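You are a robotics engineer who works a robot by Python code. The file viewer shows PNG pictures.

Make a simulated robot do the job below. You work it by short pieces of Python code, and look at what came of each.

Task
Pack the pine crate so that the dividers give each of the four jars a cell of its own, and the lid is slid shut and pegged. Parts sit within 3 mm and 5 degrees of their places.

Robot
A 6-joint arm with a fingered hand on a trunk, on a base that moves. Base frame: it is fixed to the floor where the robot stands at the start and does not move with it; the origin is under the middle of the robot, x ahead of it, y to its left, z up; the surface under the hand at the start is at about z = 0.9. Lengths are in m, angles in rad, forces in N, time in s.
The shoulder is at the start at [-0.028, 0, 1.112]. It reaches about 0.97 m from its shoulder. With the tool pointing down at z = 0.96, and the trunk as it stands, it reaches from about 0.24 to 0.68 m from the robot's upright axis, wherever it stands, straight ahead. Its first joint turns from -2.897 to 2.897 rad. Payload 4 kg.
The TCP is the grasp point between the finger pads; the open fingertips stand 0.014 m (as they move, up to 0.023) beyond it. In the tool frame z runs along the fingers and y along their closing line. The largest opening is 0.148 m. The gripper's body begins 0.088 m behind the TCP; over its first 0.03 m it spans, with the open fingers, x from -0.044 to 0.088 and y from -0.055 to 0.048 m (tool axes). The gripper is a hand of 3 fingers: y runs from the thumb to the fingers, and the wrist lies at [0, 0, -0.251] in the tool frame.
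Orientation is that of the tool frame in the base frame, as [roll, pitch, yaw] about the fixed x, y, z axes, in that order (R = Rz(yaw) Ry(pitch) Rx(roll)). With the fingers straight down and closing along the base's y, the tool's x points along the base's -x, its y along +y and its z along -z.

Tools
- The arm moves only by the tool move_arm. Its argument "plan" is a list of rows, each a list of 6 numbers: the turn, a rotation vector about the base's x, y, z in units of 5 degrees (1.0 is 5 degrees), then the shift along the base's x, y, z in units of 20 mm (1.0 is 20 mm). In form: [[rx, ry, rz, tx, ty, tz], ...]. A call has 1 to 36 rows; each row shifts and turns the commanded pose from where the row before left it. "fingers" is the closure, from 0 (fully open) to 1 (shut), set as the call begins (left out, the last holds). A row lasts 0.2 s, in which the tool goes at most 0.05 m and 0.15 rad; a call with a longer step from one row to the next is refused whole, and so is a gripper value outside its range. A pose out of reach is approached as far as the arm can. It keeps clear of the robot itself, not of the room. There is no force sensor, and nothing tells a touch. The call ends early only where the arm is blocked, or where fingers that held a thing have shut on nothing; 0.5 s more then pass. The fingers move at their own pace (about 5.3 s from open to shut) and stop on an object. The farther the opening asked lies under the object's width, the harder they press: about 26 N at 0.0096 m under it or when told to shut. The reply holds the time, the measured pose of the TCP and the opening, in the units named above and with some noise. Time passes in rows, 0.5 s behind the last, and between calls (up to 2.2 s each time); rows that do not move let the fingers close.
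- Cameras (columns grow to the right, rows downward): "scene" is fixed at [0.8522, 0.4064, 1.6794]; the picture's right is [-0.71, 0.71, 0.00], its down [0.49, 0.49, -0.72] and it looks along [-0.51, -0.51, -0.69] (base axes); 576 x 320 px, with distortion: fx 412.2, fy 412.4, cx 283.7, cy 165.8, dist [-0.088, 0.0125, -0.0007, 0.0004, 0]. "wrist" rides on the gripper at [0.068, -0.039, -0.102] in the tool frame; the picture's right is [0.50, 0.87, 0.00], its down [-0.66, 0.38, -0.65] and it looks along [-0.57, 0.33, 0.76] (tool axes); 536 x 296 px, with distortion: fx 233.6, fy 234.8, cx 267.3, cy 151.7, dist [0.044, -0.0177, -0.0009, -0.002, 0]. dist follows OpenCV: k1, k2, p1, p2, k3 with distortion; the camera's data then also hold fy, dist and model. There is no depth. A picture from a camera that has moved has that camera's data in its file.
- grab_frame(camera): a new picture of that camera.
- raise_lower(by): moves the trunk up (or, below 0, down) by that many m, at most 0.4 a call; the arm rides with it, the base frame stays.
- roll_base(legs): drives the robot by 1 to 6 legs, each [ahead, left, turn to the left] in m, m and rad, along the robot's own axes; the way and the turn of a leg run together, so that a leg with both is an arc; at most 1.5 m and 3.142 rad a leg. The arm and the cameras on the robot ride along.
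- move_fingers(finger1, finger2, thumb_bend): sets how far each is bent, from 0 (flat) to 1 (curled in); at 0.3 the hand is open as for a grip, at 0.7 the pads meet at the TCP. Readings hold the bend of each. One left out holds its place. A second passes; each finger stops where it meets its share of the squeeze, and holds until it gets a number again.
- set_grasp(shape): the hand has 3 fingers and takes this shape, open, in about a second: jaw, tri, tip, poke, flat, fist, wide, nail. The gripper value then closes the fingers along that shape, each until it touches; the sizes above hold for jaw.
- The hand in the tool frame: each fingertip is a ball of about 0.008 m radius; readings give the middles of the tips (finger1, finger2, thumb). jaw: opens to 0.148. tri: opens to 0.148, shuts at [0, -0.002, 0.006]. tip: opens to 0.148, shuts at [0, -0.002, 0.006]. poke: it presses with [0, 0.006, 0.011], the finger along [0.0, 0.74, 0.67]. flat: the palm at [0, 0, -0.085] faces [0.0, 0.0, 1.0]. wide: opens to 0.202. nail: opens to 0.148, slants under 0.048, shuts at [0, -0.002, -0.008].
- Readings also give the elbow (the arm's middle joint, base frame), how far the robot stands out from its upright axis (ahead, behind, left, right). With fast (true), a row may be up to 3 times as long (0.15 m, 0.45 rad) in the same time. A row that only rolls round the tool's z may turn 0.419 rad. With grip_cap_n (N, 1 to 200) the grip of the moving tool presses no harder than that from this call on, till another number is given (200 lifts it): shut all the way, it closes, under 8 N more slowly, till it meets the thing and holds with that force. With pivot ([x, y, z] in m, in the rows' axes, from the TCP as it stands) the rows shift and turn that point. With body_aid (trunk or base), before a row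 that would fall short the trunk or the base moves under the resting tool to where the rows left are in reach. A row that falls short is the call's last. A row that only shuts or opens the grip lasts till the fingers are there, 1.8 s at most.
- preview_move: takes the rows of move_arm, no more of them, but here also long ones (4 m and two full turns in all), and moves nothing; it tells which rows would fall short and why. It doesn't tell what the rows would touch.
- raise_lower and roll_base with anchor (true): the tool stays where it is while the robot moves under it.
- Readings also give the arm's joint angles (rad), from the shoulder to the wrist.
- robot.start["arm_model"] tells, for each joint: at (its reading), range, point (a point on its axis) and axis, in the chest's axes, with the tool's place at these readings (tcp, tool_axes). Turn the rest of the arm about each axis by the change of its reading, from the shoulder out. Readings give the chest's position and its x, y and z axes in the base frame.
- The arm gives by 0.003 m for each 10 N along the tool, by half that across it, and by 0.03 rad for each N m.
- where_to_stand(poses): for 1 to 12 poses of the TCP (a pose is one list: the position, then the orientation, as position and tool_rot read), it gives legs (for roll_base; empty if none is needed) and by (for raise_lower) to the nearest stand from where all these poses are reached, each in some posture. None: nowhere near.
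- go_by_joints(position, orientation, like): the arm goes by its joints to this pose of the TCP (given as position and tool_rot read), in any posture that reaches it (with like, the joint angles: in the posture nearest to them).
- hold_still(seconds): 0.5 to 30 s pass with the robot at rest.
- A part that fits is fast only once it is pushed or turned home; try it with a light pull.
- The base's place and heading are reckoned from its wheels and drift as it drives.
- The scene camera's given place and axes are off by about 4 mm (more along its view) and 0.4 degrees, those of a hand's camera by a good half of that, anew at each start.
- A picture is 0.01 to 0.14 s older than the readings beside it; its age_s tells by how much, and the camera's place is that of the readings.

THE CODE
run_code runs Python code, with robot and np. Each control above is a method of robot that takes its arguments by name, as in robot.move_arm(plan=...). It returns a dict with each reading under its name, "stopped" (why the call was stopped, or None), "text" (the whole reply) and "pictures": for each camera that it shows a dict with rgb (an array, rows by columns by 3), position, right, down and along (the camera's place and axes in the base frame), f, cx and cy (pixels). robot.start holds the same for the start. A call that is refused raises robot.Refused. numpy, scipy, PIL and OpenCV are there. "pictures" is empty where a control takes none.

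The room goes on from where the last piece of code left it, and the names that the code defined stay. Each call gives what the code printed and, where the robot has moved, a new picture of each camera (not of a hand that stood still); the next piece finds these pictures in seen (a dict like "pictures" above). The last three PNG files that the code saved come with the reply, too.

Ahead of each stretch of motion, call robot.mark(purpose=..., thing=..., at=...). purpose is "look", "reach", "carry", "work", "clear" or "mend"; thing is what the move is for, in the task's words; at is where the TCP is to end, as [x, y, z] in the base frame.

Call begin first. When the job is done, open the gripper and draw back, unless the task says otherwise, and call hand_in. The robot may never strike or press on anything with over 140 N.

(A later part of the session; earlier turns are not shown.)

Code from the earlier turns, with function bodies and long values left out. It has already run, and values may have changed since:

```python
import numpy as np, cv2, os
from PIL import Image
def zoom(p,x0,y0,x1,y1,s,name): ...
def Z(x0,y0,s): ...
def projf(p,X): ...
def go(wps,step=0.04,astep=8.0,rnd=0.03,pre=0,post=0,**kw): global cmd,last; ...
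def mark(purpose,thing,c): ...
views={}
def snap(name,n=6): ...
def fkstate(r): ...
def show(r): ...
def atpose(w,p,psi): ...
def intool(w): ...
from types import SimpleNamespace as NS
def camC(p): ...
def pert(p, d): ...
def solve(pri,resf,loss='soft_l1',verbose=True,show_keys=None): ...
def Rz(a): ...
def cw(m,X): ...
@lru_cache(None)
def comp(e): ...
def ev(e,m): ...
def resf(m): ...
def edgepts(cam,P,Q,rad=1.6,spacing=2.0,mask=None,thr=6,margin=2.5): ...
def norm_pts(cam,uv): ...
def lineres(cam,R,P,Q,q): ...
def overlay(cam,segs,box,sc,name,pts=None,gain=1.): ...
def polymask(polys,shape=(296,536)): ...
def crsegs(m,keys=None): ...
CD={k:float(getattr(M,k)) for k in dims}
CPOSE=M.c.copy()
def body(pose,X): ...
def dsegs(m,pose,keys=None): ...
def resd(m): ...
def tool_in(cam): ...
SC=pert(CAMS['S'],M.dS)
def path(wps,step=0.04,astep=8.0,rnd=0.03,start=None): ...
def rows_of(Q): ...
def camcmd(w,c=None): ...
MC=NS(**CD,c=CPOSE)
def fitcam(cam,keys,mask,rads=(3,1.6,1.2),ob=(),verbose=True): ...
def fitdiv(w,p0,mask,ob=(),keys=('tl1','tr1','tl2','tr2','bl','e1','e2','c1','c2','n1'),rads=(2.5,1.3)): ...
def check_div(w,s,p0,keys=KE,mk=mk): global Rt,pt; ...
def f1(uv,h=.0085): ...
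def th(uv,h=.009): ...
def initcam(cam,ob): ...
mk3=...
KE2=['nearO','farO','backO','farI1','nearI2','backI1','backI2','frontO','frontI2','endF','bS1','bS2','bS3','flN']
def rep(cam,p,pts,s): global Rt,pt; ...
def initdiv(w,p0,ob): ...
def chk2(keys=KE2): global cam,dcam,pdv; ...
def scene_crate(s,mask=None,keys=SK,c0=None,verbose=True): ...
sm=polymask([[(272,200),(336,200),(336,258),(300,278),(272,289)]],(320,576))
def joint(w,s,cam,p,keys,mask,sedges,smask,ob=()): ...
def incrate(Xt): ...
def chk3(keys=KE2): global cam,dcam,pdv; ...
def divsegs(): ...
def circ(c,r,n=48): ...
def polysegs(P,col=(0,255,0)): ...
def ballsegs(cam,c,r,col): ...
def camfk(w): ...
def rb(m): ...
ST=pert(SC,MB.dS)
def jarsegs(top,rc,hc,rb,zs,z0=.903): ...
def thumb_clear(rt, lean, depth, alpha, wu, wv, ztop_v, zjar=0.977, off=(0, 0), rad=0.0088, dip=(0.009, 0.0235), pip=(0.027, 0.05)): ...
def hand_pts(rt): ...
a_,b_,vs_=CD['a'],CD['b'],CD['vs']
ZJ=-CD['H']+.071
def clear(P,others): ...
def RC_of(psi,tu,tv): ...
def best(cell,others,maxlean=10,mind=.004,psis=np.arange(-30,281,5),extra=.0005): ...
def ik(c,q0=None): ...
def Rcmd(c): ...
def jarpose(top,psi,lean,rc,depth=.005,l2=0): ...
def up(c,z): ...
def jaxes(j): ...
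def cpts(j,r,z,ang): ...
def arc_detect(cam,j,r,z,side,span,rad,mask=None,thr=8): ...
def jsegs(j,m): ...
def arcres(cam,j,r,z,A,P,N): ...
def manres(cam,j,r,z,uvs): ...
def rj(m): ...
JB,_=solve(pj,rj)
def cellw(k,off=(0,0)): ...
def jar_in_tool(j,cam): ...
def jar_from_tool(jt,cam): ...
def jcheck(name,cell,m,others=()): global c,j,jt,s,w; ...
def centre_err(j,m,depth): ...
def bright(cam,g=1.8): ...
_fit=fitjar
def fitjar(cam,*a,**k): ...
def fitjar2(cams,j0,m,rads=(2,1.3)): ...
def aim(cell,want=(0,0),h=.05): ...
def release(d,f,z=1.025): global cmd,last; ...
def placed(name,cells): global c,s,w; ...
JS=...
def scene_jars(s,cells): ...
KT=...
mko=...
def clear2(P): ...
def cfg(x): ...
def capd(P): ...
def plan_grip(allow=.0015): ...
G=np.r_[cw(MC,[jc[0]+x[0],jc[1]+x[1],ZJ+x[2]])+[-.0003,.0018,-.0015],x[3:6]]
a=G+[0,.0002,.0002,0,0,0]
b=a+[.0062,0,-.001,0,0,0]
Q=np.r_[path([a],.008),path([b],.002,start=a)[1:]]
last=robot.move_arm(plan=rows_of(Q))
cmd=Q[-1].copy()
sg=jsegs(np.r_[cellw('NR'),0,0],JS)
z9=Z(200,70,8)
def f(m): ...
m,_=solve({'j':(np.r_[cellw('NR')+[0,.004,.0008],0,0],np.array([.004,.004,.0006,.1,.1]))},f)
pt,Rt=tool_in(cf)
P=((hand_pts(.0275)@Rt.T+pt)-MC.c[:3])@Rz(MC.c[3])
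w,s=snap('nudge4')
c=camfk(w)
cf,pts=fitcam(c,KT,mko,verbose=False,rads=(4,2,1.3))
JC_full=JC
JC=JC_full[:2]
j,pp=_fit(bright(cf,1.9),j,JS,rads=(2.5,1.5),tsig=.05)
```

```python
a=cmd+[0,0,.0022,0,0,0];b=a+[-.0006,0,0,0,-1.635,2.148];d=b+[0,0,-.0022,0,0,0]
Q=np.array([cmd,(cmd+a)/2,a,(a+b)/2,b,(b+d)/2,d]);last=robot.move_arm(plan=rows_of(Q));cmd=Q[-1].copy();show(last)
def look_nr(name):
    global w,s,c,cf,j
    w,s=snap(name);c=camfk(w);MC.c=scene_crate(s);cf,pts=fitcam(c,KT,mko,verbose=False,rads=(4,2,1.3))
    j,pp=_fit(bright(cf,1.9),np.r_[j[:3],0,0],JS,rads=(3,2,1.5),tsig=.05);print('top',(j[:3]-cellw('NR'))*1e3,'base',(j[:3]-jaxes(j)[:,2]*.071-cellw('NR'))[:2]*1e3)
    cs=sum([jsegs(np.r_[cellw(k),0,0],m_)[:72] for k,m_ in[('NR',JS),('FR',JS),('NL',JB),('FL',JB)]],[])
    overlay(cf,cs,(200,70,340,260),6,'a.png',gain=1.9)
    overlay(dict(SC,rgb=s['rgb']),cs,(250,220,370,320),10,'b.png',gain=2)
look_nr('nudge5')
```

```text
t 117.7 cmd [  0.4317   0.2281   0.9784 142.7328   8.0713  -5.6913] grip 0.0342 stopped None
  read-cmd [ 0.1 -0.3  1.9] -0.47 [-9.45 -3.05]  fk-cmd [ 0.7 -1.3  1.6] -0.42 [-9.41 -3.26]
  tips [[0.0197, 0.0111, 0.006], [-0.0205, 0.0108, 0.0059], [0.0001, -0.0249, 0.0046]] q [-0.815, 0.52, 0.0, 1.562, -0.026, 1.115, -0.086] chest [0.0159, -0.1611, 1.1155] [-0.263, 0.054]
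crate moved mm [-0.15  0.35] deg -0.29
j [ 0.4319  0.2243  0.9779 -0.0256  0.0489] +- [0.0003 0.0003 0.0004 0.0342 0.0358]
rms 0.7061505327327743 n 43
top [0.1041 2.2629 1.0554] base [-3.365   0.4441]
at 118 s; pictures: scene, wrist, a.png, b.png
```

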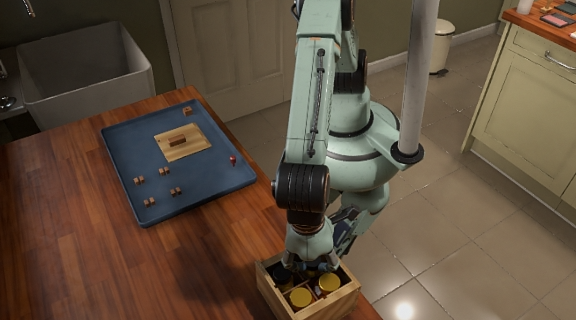

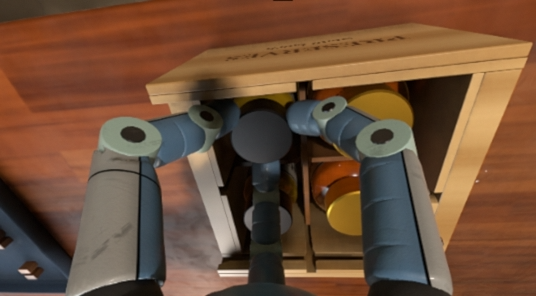

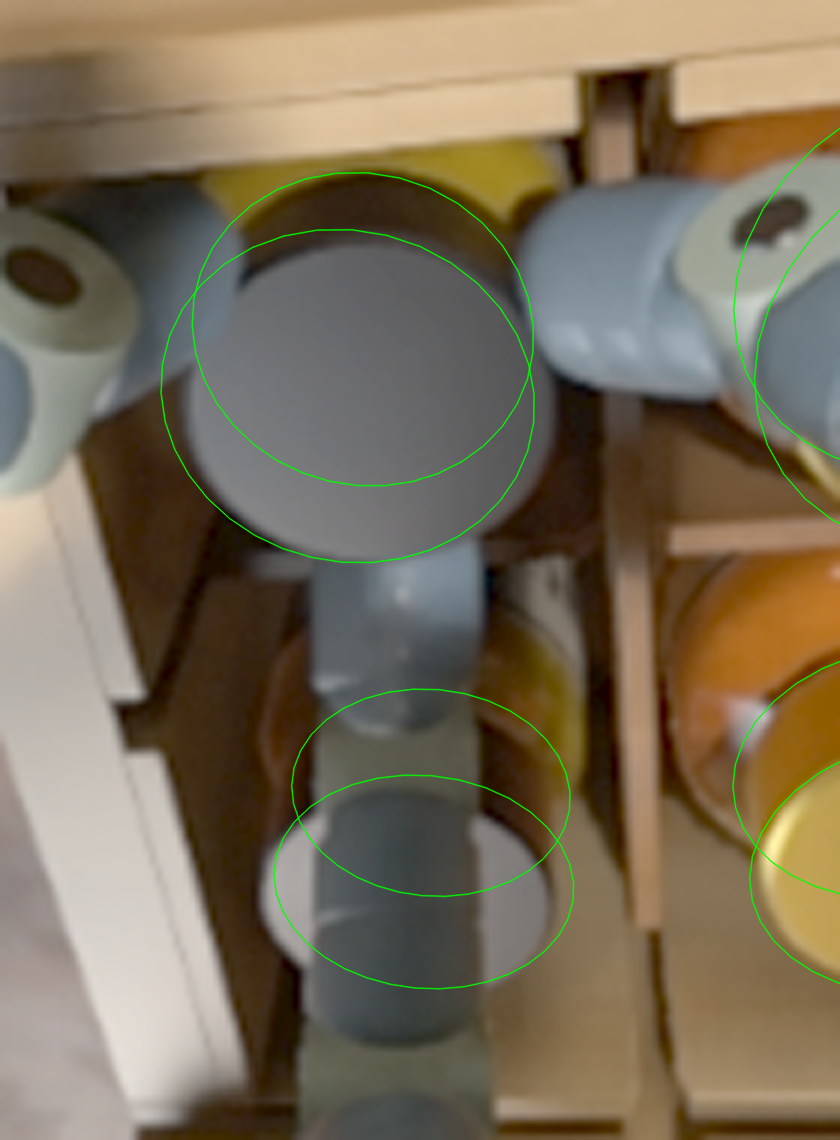

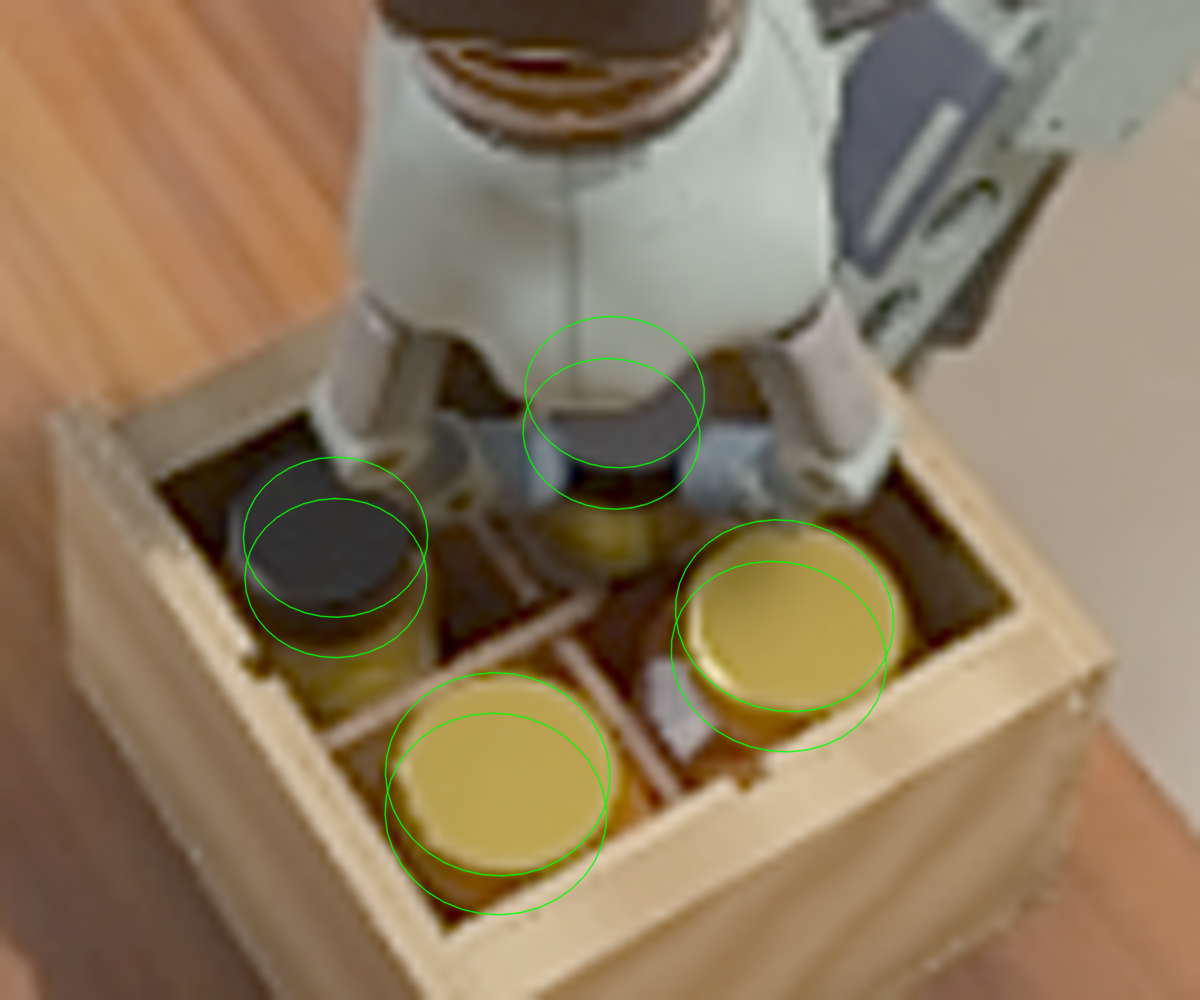

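```python
mark('clear','mustard jar',up(cmd,1.025))
go([up(cmd,1.025)],step=0.02,pre=2,fingers=0.742)
j=np.r_[cellw('NR'),0,0];look_nr('nudge6')
overlay(cf,sum([jsegs(np.r_[cellw(k),0,0],m_)[:36] for k,m_ in[('NR',JS),('FR',JS),('NL',JB),('FL',JB)]],[]),(210,60,400,220),7,'a.png',gain=1.9)
```

```text
7 rows
t 119.5 cmd [  0.4317   0.2281   1.025  142.7328   8.0713  -5.6913] grip 0.0383 stopped None
  read-cmd [ 0.  -2.4  3.1] -0.35 [-9.35 -3.14]  fk-cmd [ 0.3 -1.2  1. ] -0.34 [-9.38 -3.1 ]
  tips [[0.0232, 0.0133, 0.0058], [-0.023, 0.0134, 0.0058], [-0.0003, -0.0279, 0.006]] q [-0.824, 0.464, 0.0, 1.515, -0.023, 1.216, -0.082] chest [0.0158, -0.1613, 1.1155] [-0.263, 0.054]
crate moved mm [-0.11  0.38] deg -0.3
j [ 0.4299  0.2208  0.9743 -0.0106 -0.012 ] +- [0.0008 0.0004 0.0009 0.0293 0.0466]
rms 0.7819676468834836 n 45
top [-1.8632 -1.2271 -2.5601] base [-1.0113 -1.9806]
at 120 s; pictures: scene, wrist, b.png, a.png
```

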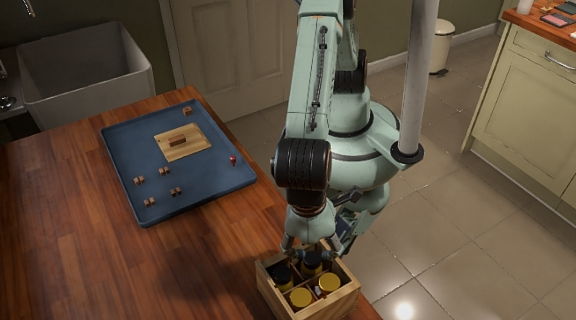

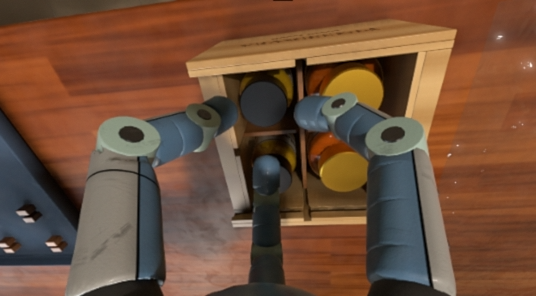

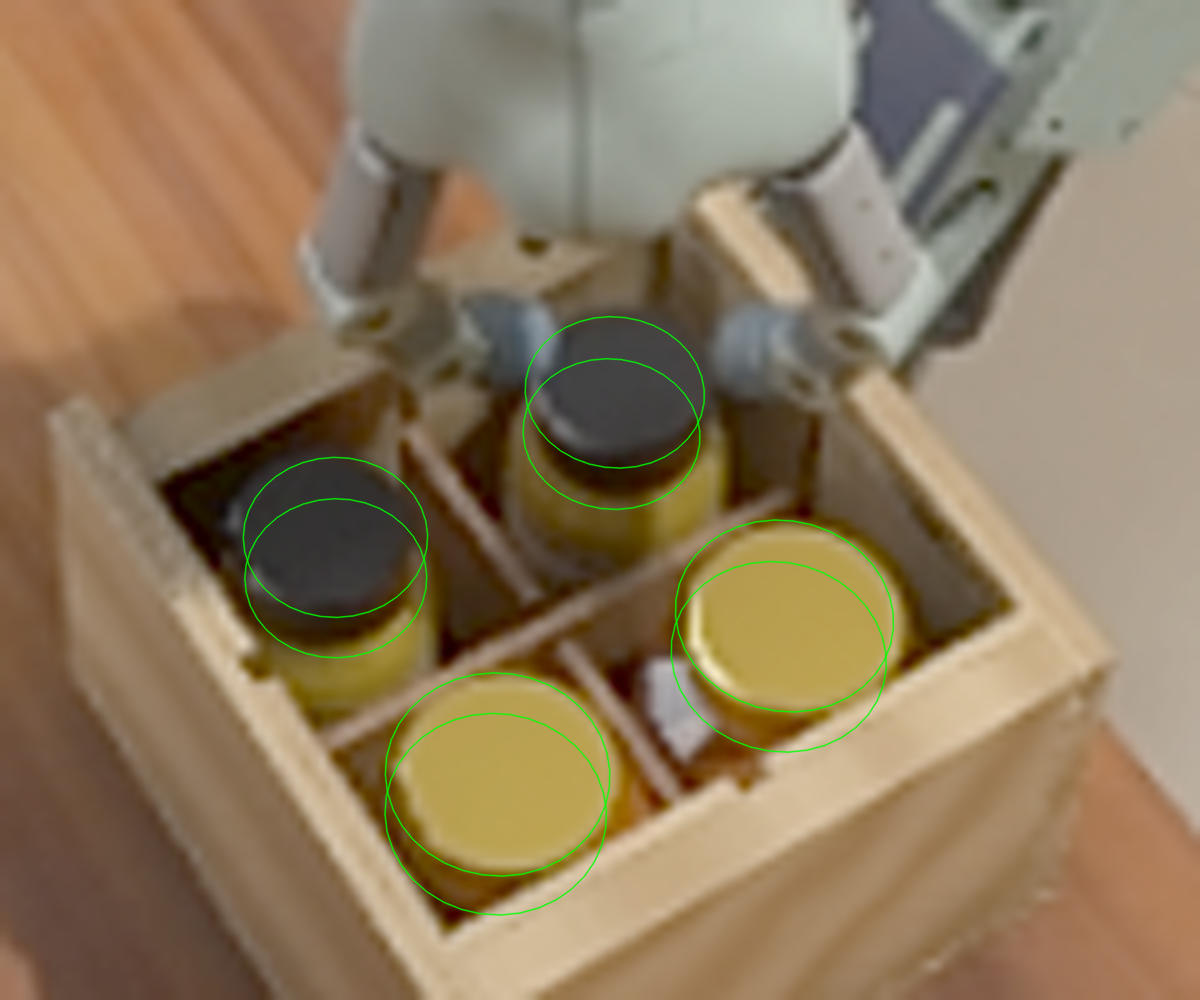

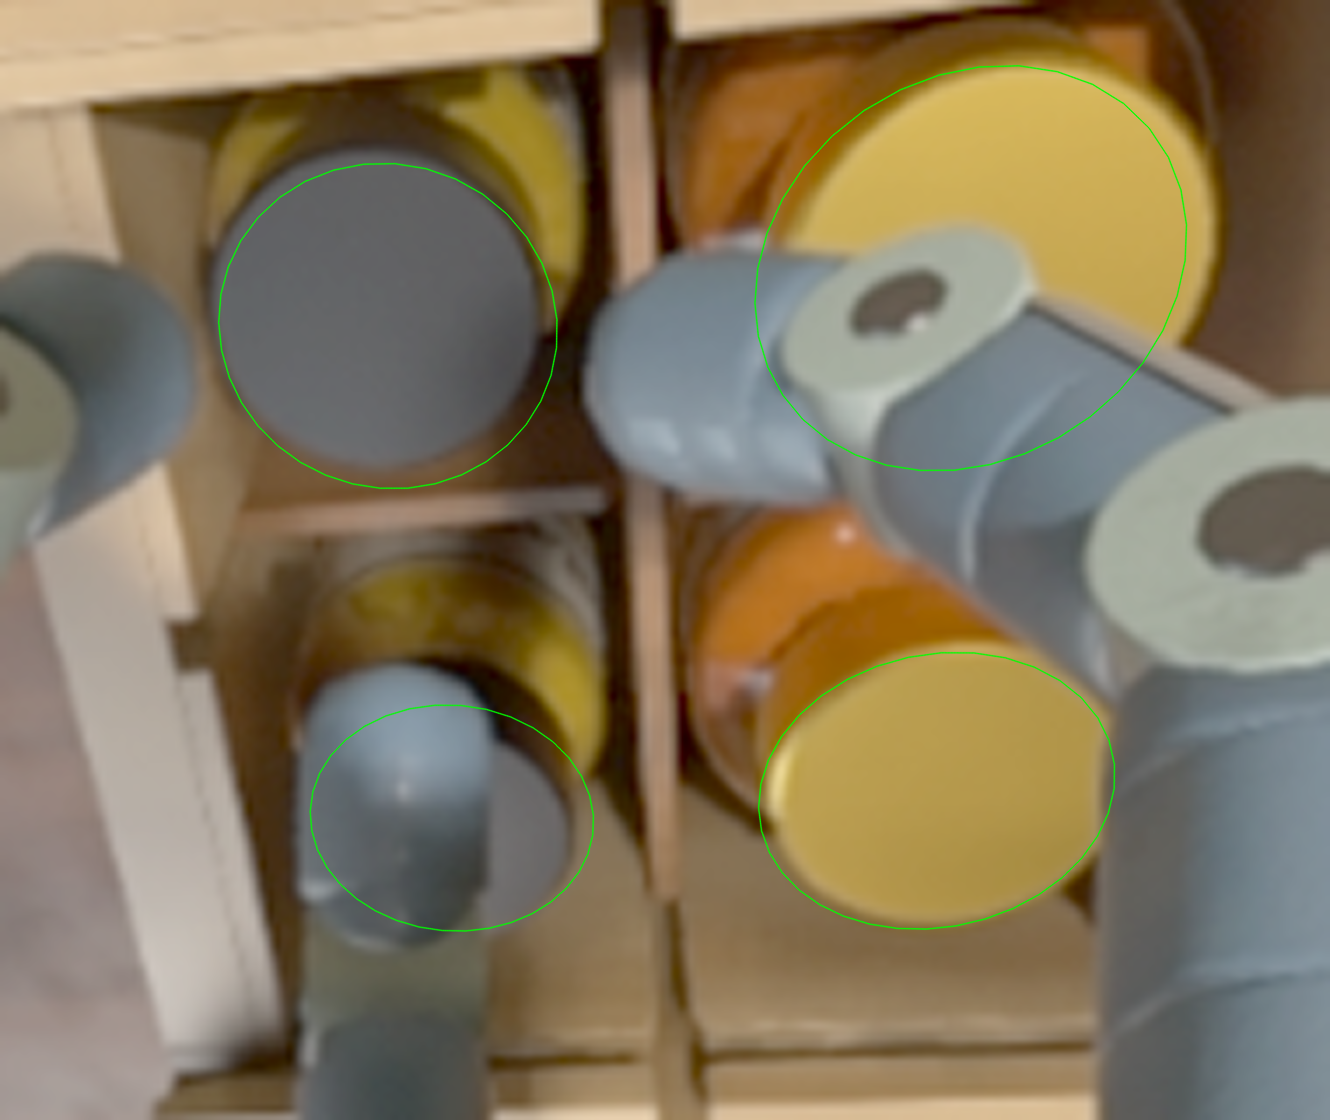

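```python
JC=JC_full
def planeview(cam,O,ex,ey,wd,ht,ppm,gain=1.6,ticks=None):
    jj,ii=np.meshgrid(np.arange(int(wd*ppm)),np.arange(int(ht*ppm)))
    X=np.array(O)+(jj[...,None]/ppm)*np.array(ex)+(ii[...,None]/ppm)*np.array(ey);uv=projf(cam,X.reshape(-1,3)).reshape(*jj.shape,2).astype(np.float32)
    im=cv2.remap(bright(cam,gain)['rgb'],uv[...,0],uv[...,1],cv2.INTER_CUBIC)
    for k in range(int(ht*1000)+1):cv2.line(im,(0,int(k*ppm/1000)),(25 if k%5==0 else 10,int(k*ppm/1000)),(0,255,0),1)
    return im
MCnow=MC.c.copy()
MC.c=scene_crate(views['d2rel'][1],sm,c0=CPOSE);cg,_=fitcam(camfk(views['d2rel'][0]),KE2,mk3,verbose=False)
i1=planeview(cg,cw(MC,[-a_,.03,.005]),[0,-1,0],[0,0,-1],.06,.025,20000)
MC.c=scene_crate(views['j4done'][1],c0=MCnow);cg2,_=fitcam(camfk(views['j4done'][0]),KT,mko,verbose=False,rads=(4,2,1.3))
i2=planeview(cg2,cw(MC,[-a_,-.085,.005]),[0,1,0],[0,0,-1],.06,.025,20000)
MC.c=MCnow
Image.fromarray(np.vstack([i1,i2])).save('a.png')
overlay(views['j4in'][0],[],(140,55,210,115),14,'b.png',gain=1.8)
overlay(views['nudge5'][0],[],(205,245,265,290),18,'c.png',gain=1.8)
```

```text
crate moved mm [ 0.29 -0.21] deg -0.03
crate moved mm [-0.36  0.36] deg -0.35
at 120 s; pictures: a.png, b.png, c.png
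```

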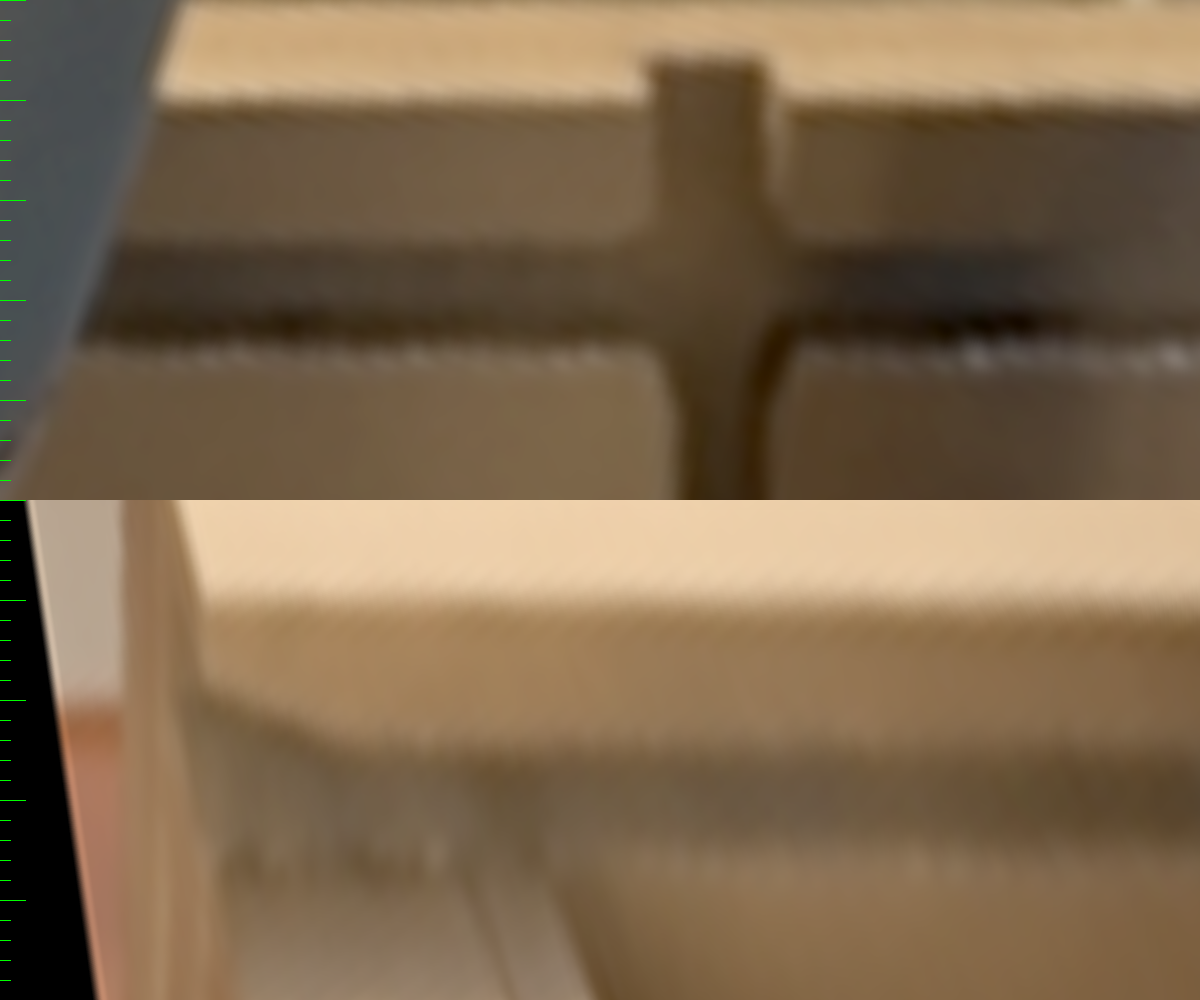

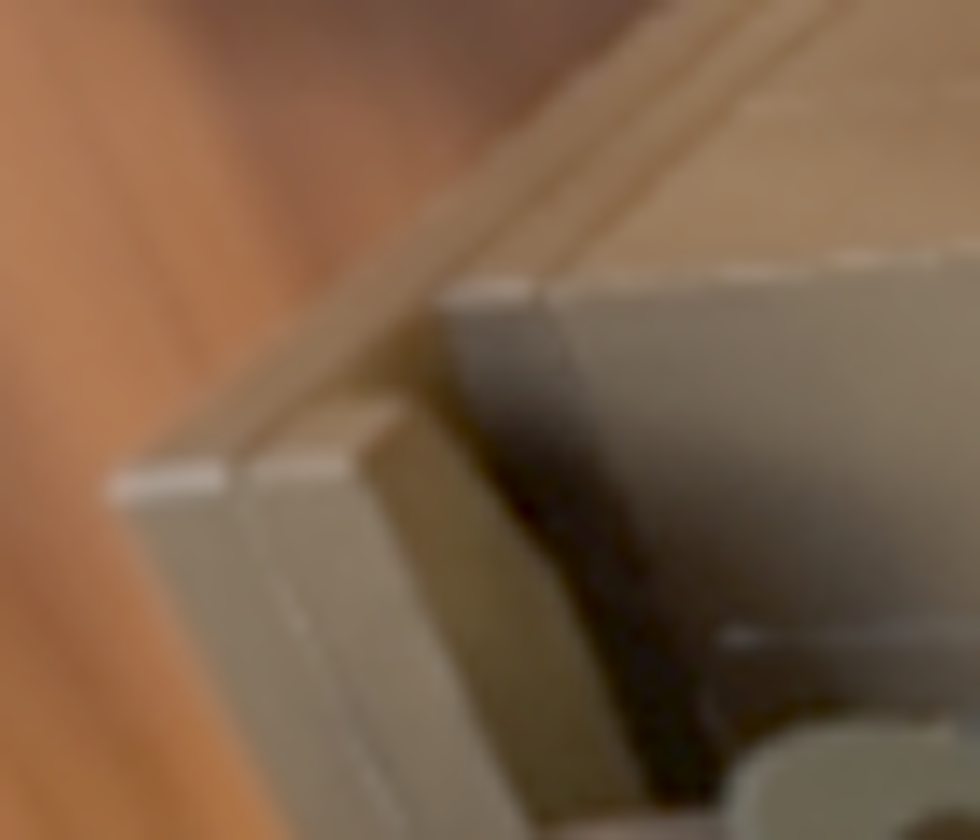

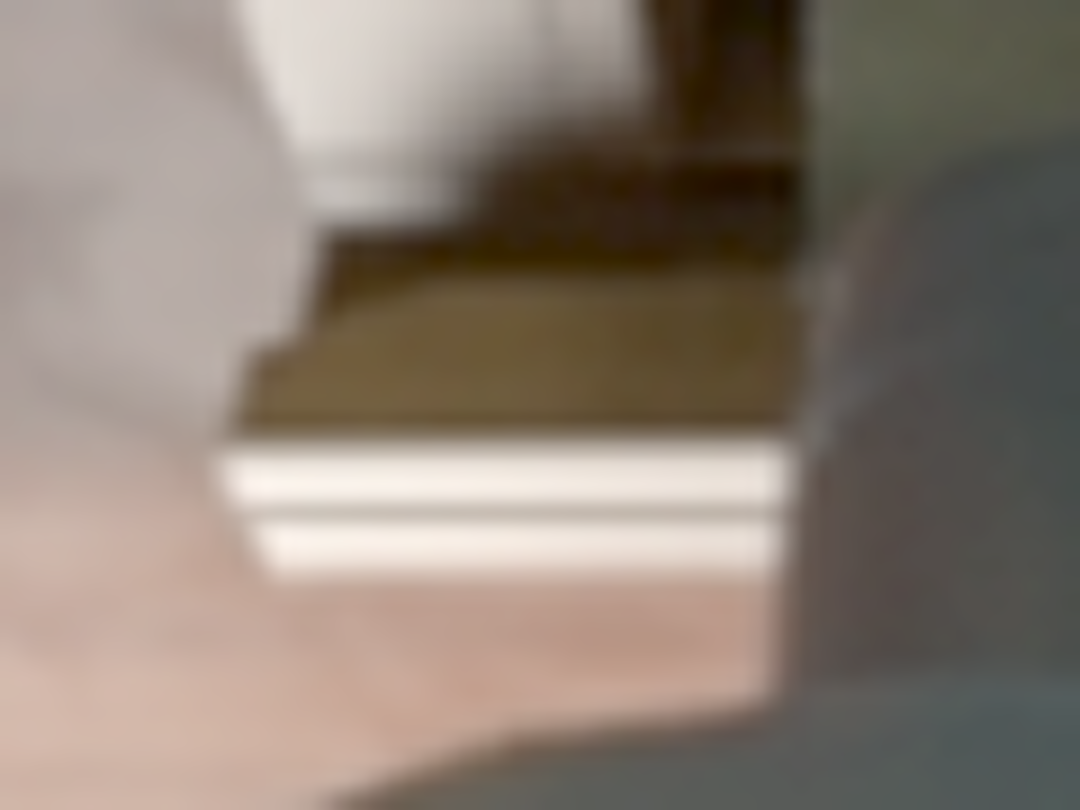

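```python
w,s=snap('lid0')
from PIL import Image
Image.fromarray(s['rgb']).resize((1728,960),Image.LANCZOS).save('s_full.png')
print(cmd, fkstate(last))
print(list(views.keys()))
```

```text
[  0.4317   0.2281   1.025  142.7328   8.0713  -5.6913] (array([0.4321, 0.2269, 1.026 ]), np.float64(142.39436743212565), array([-9.3836, -3.1049]))
['d1hover', 'd1low', 'd1grip', 'd1lift', 'd1crate', 'd1mouth', 'd1in', 'd1down', 'd2hover', 'd2grip', 'd2crate', 'd2mouth', 'd2level', 'd2level2', 'd2in', 'd2down', 'd2rel', 'j2pre', 'j2grip', 'j2crate', 'j2in', 'j2done', 'j1pre', 'j1preb', 'j1prec', 'j1pre2', 'j1grip', 'j1crate', 'j1mid', 'j1in', 'j1done', 'j4pre', 'j4grip', 'j4crate', 'j4in', 'j4done', 'j3pre', 'j3grip', 'j3crate', 'j3in', 'j3done', 'nudge0', 'nudge1', 'nudge2', 'nudge3', 'nudge4', 'nudge5', 'nudge6', 'lid0']
at 120 s; pictures: s_full.png
```

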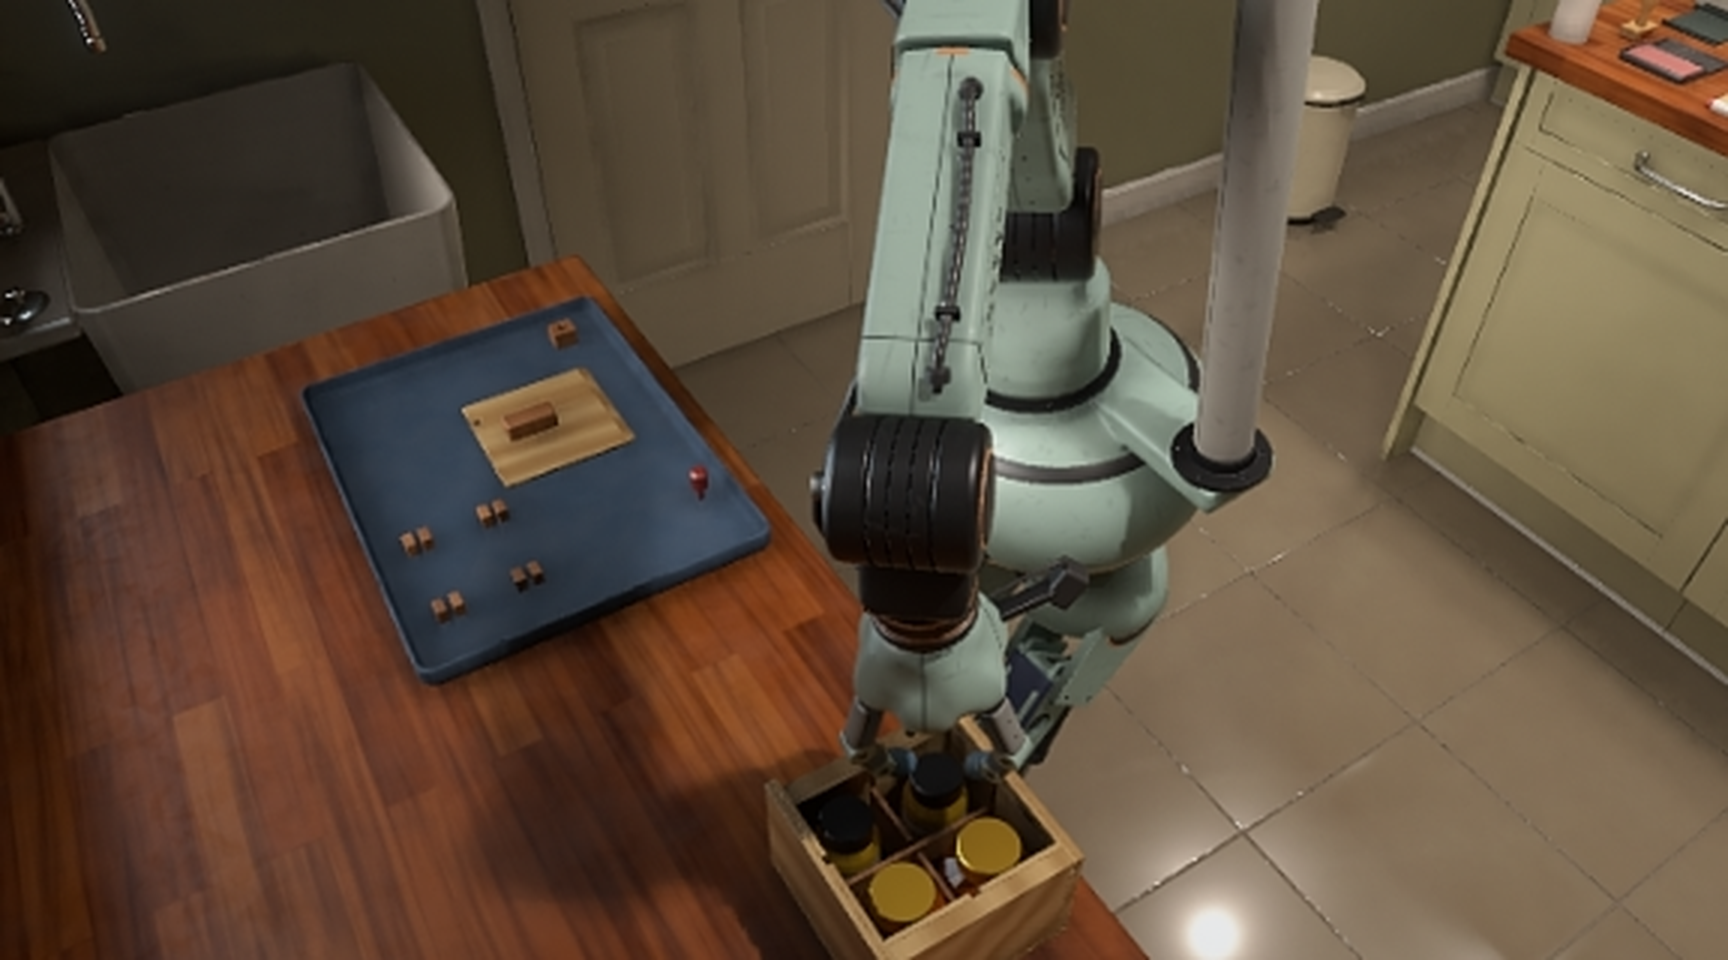

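```python
ims=[]
for k in ['d1lift','d2hover','j2pre','j3pre','j1pre','j1pre2']:
    im=bright(views[k][0],1.3)['rgb'].copy();cv2.putText(im,k,(5,15),0,.5,(0,255,0));ims.append(cv2.resize(im,None,fx=1.7,fy=1.7,interpolation=cv2.INTER_CUBIC))
Image.fromarray(np.vstack([np.hstack(ims[i:i+2]) for i in (0,2,4)])).save('a.png')
zoom(s,140,110,250,180,12,'b.png')
print(KT,CD,MC)
```

```text
['nearO', 'farO', 'backO', 'nearI1', 'nearI2', 'farI1', 'farI2', 'backI1', 'backI2', 'frontO', 'frontI1', 'frontI2', 'endN', 'endF'] {'A': 0.0725782658678876, 'B': 0.07483744775986667, 'a': 0.06359087239632058, 'b': 0.05773673895982564, 'sd': 0.0040068744775836156, 'st': 0.0033218206439707305, 'sw': 0.0020673266161559934, 'vs': -0.006107377448289974, 'hf': 0.01286770170937616, 'H': 0.08983358692150037, 'uh': -0.0357585223892327, 'vh': -0.0677279961790287} namespace(A=0.0725782658678876, B=0.07483744775986667, a=0.06359087239632058, b=0.05773673895982564, sd=0.0040068744775836156, st=0.0033218206439707305, sw=0.0020673266161559934, vs=-0.006107377448289974, hf=0.01286770170937616, H=0.08983358692150037, uh=-0.0357585223892327, vh=-0.0677279961790287, c=array([ 0.4646,  0.2547,  0.9957, -0.005 ]))
at 120 s; pictures: a.png, b.png
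```

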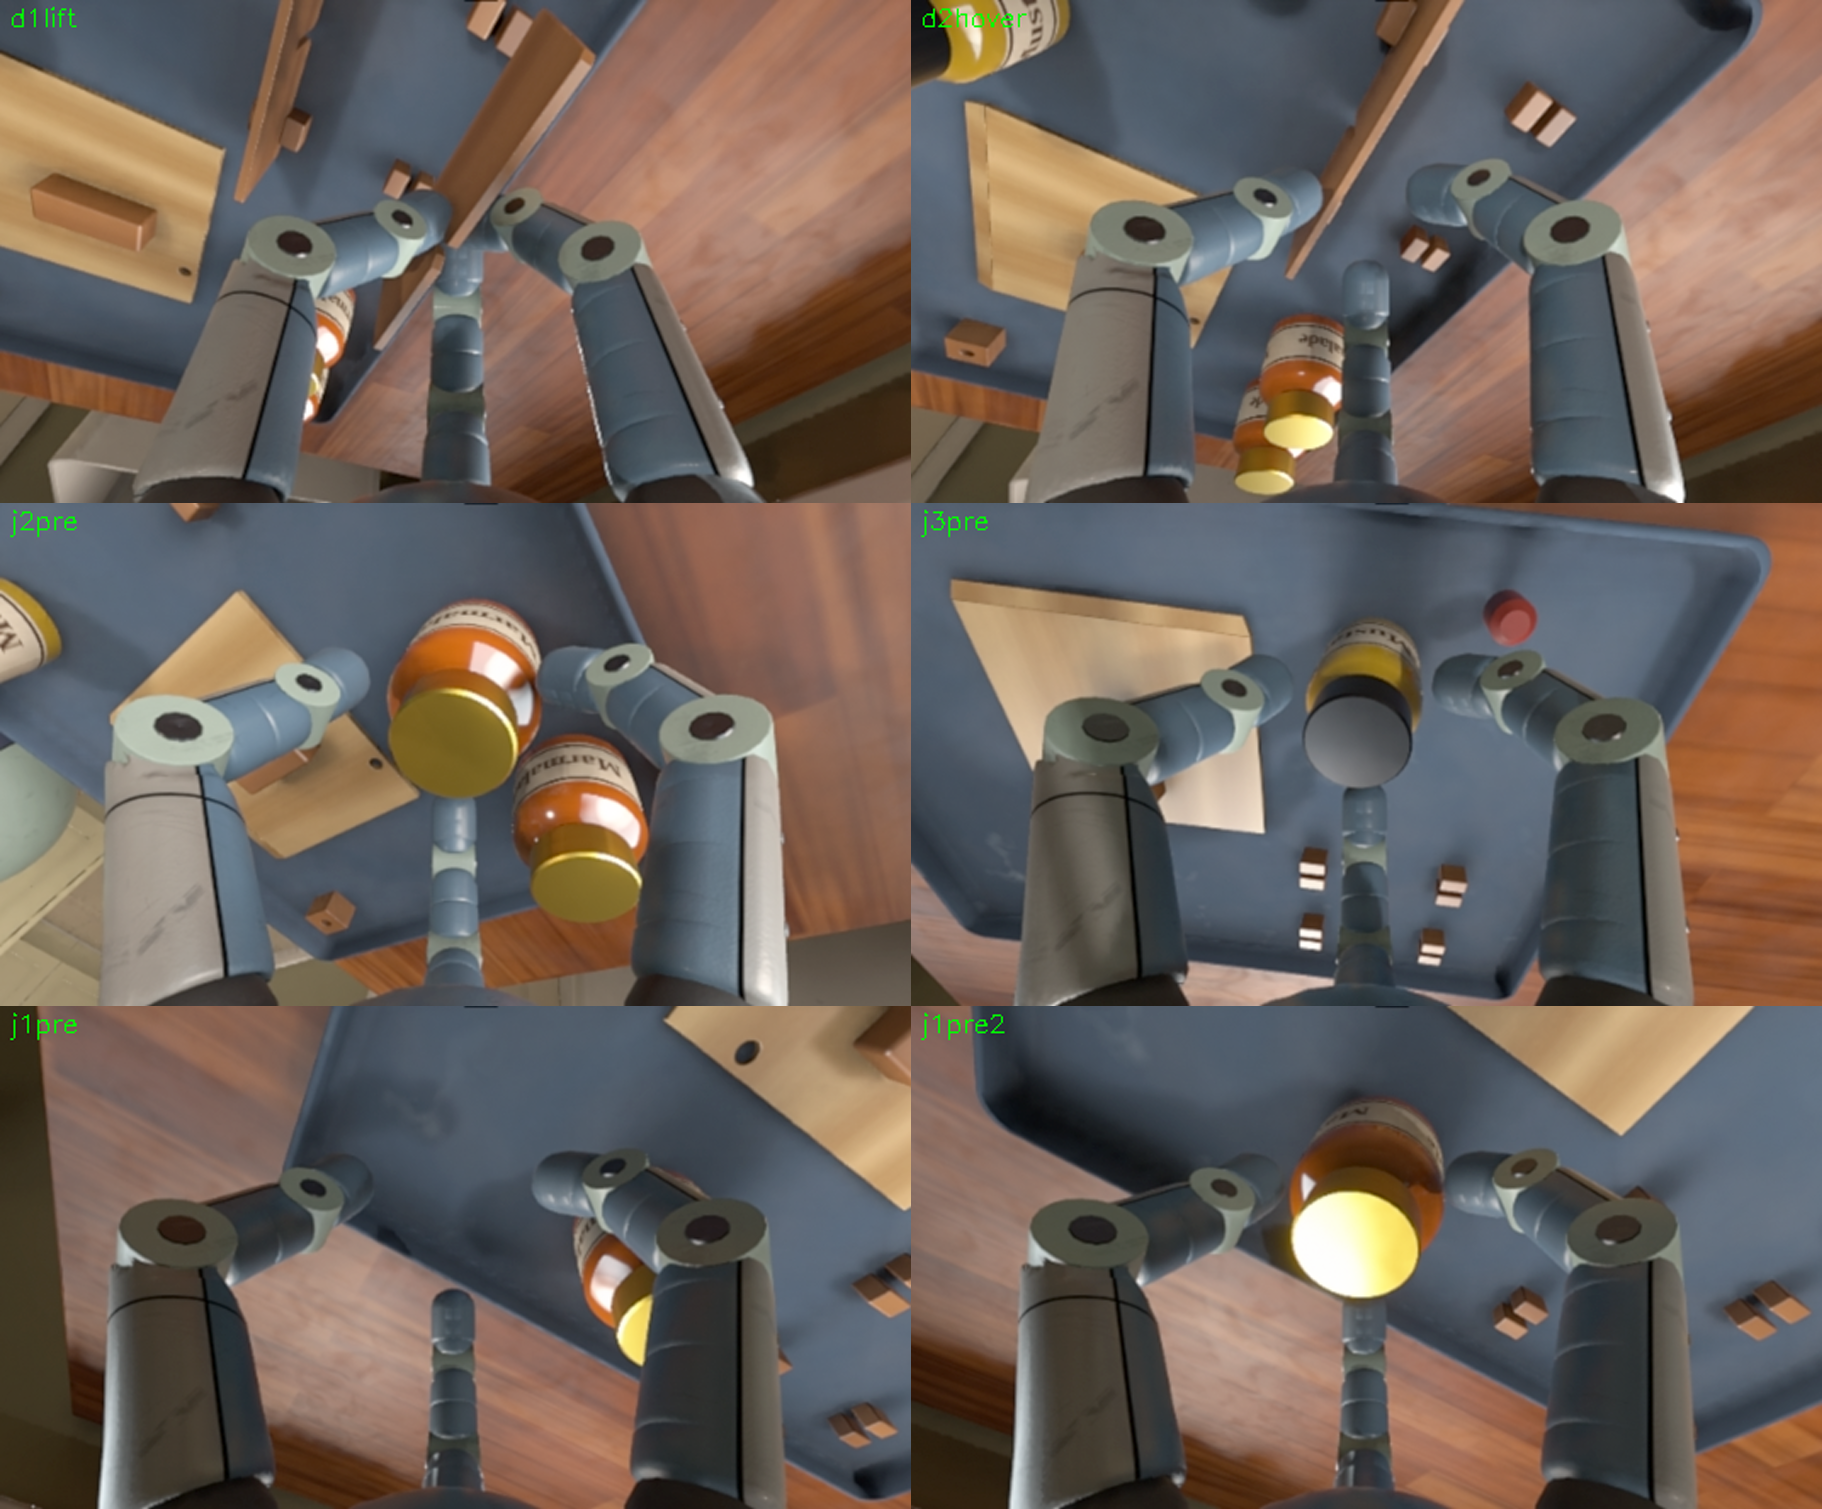

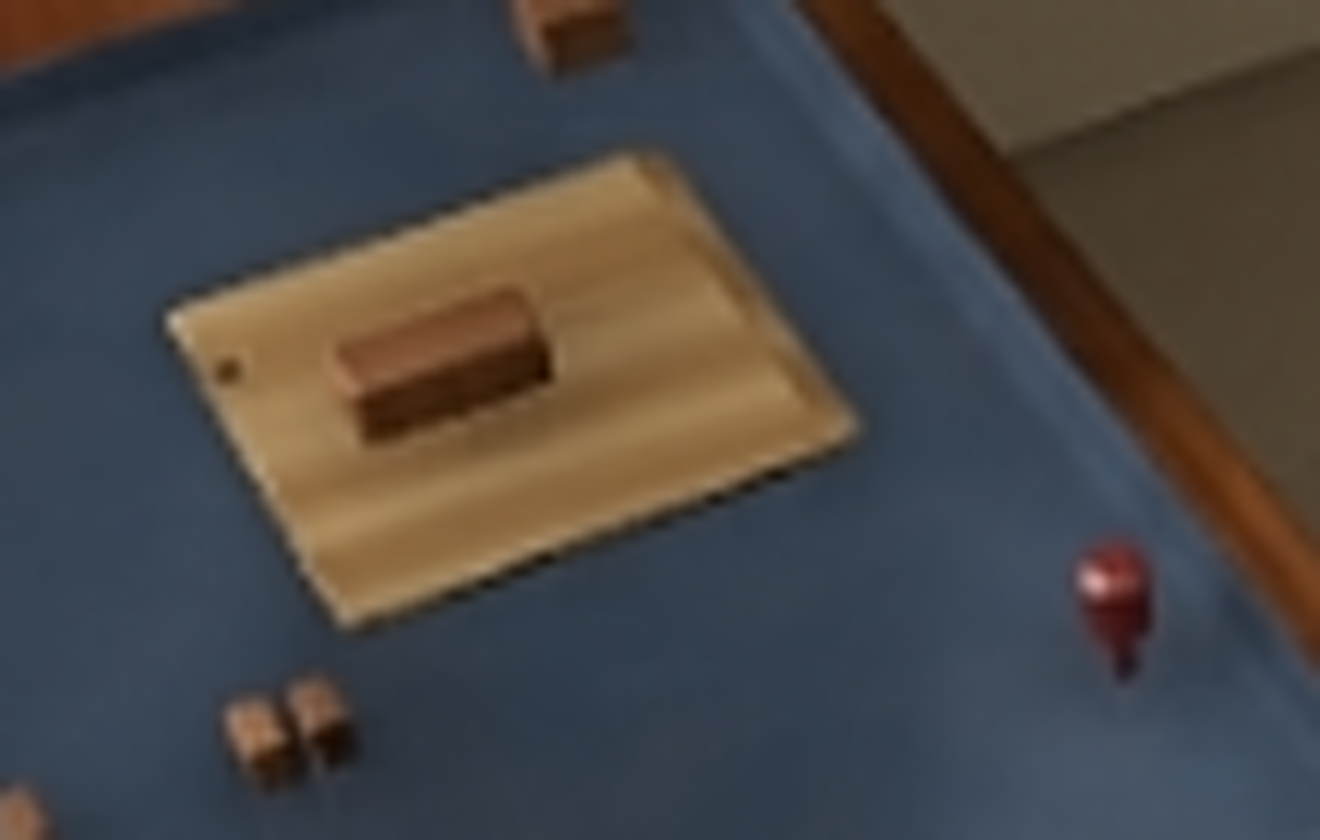

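```python
E_L={'trail':('(-W,0,0)','(W,0,0)'),'sideN':('(-W,0,0)','(-W,L1,0)'),'sideF':('(W,0,0)','(W,L1,0)'),
'bev':('(-W,L1,0)','(W,L1,0)'),'tip':('(-Wt,L,-zt)','(Wt,L,-zt)'),'tapN':('(-W,L1,0)','(-Wt,L,-zt)'),'tapF':('(W,L1,0)','(Wt,L,-zt)'),
'trailB':('(-W,0,-t)','(W,0,-t)'),'sideNB':('(-W,0,-t)','(-W,L1,-t)'),'sideFB':('(W,0,-t)','(W,L1,-t)'),
'hN':('(-hw,y0,hh)','(-hw,y1,hh)'),'hF':('(hw,y0,hh)','(hw,y1,hh)'),'h0':('(-hw,y0,hh)','(hw,y0,hh)'),'h1':('(-hw,y1,hh)','(hw,y1,hh)'),
'hNB':('(-hw,y0,0)','(-hw,y1,0)'),'hFB':('(hw,y0,0)','(hw,y1,0)'),'h0B':('(-hw,y0,0)','(hw,y0,0)'),'h1B':('(-hw,y1,0)','(hw,y1,0)'),
'vN0':('(-hw,y0,0)','(-hw,y0,hh)'),'vN1':('(-hw,y1,0)','(-hw,y1,hh)'),'vF0':('(hw,y0,0)','(hw,y0,hh)'),'vF1':('(hw,y1,0)','(hw,y1,hh)')}
LD=dict(W=.0668,L1=.124,L=.132,Wt=.064,t=.004,zt=.001,y0=.027,y1=.077,hw=.009,hh=.017,xh=-.0358,yh=.0075)
LP=np.array([.5687,-.351,.9065,0,0,np.pi/2])
def lsegs(m,pose,keys=None): return [tuple(body(pose,[ev(a,m),ev(b,m)])) for k,(a,b) in E_L.items() if keys is None or k in keys]
ML=NS(**LD)
overlay(camfk(views['d1lift'][0]),lsegs(ML,LP),(0,20,160,190),7,'a.png')
overlay(camfk(views['j3pre'][0]),lsegs(ML,LP),(10,30,230,210),7,'b.png')
overlay(dict(ST,rgb=s['rgb']),lsegs(ML,LP),(145,115,220,170),16,'c.png')
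```

```text
at 120 s; pictures: a.png, b.png, c.png
```

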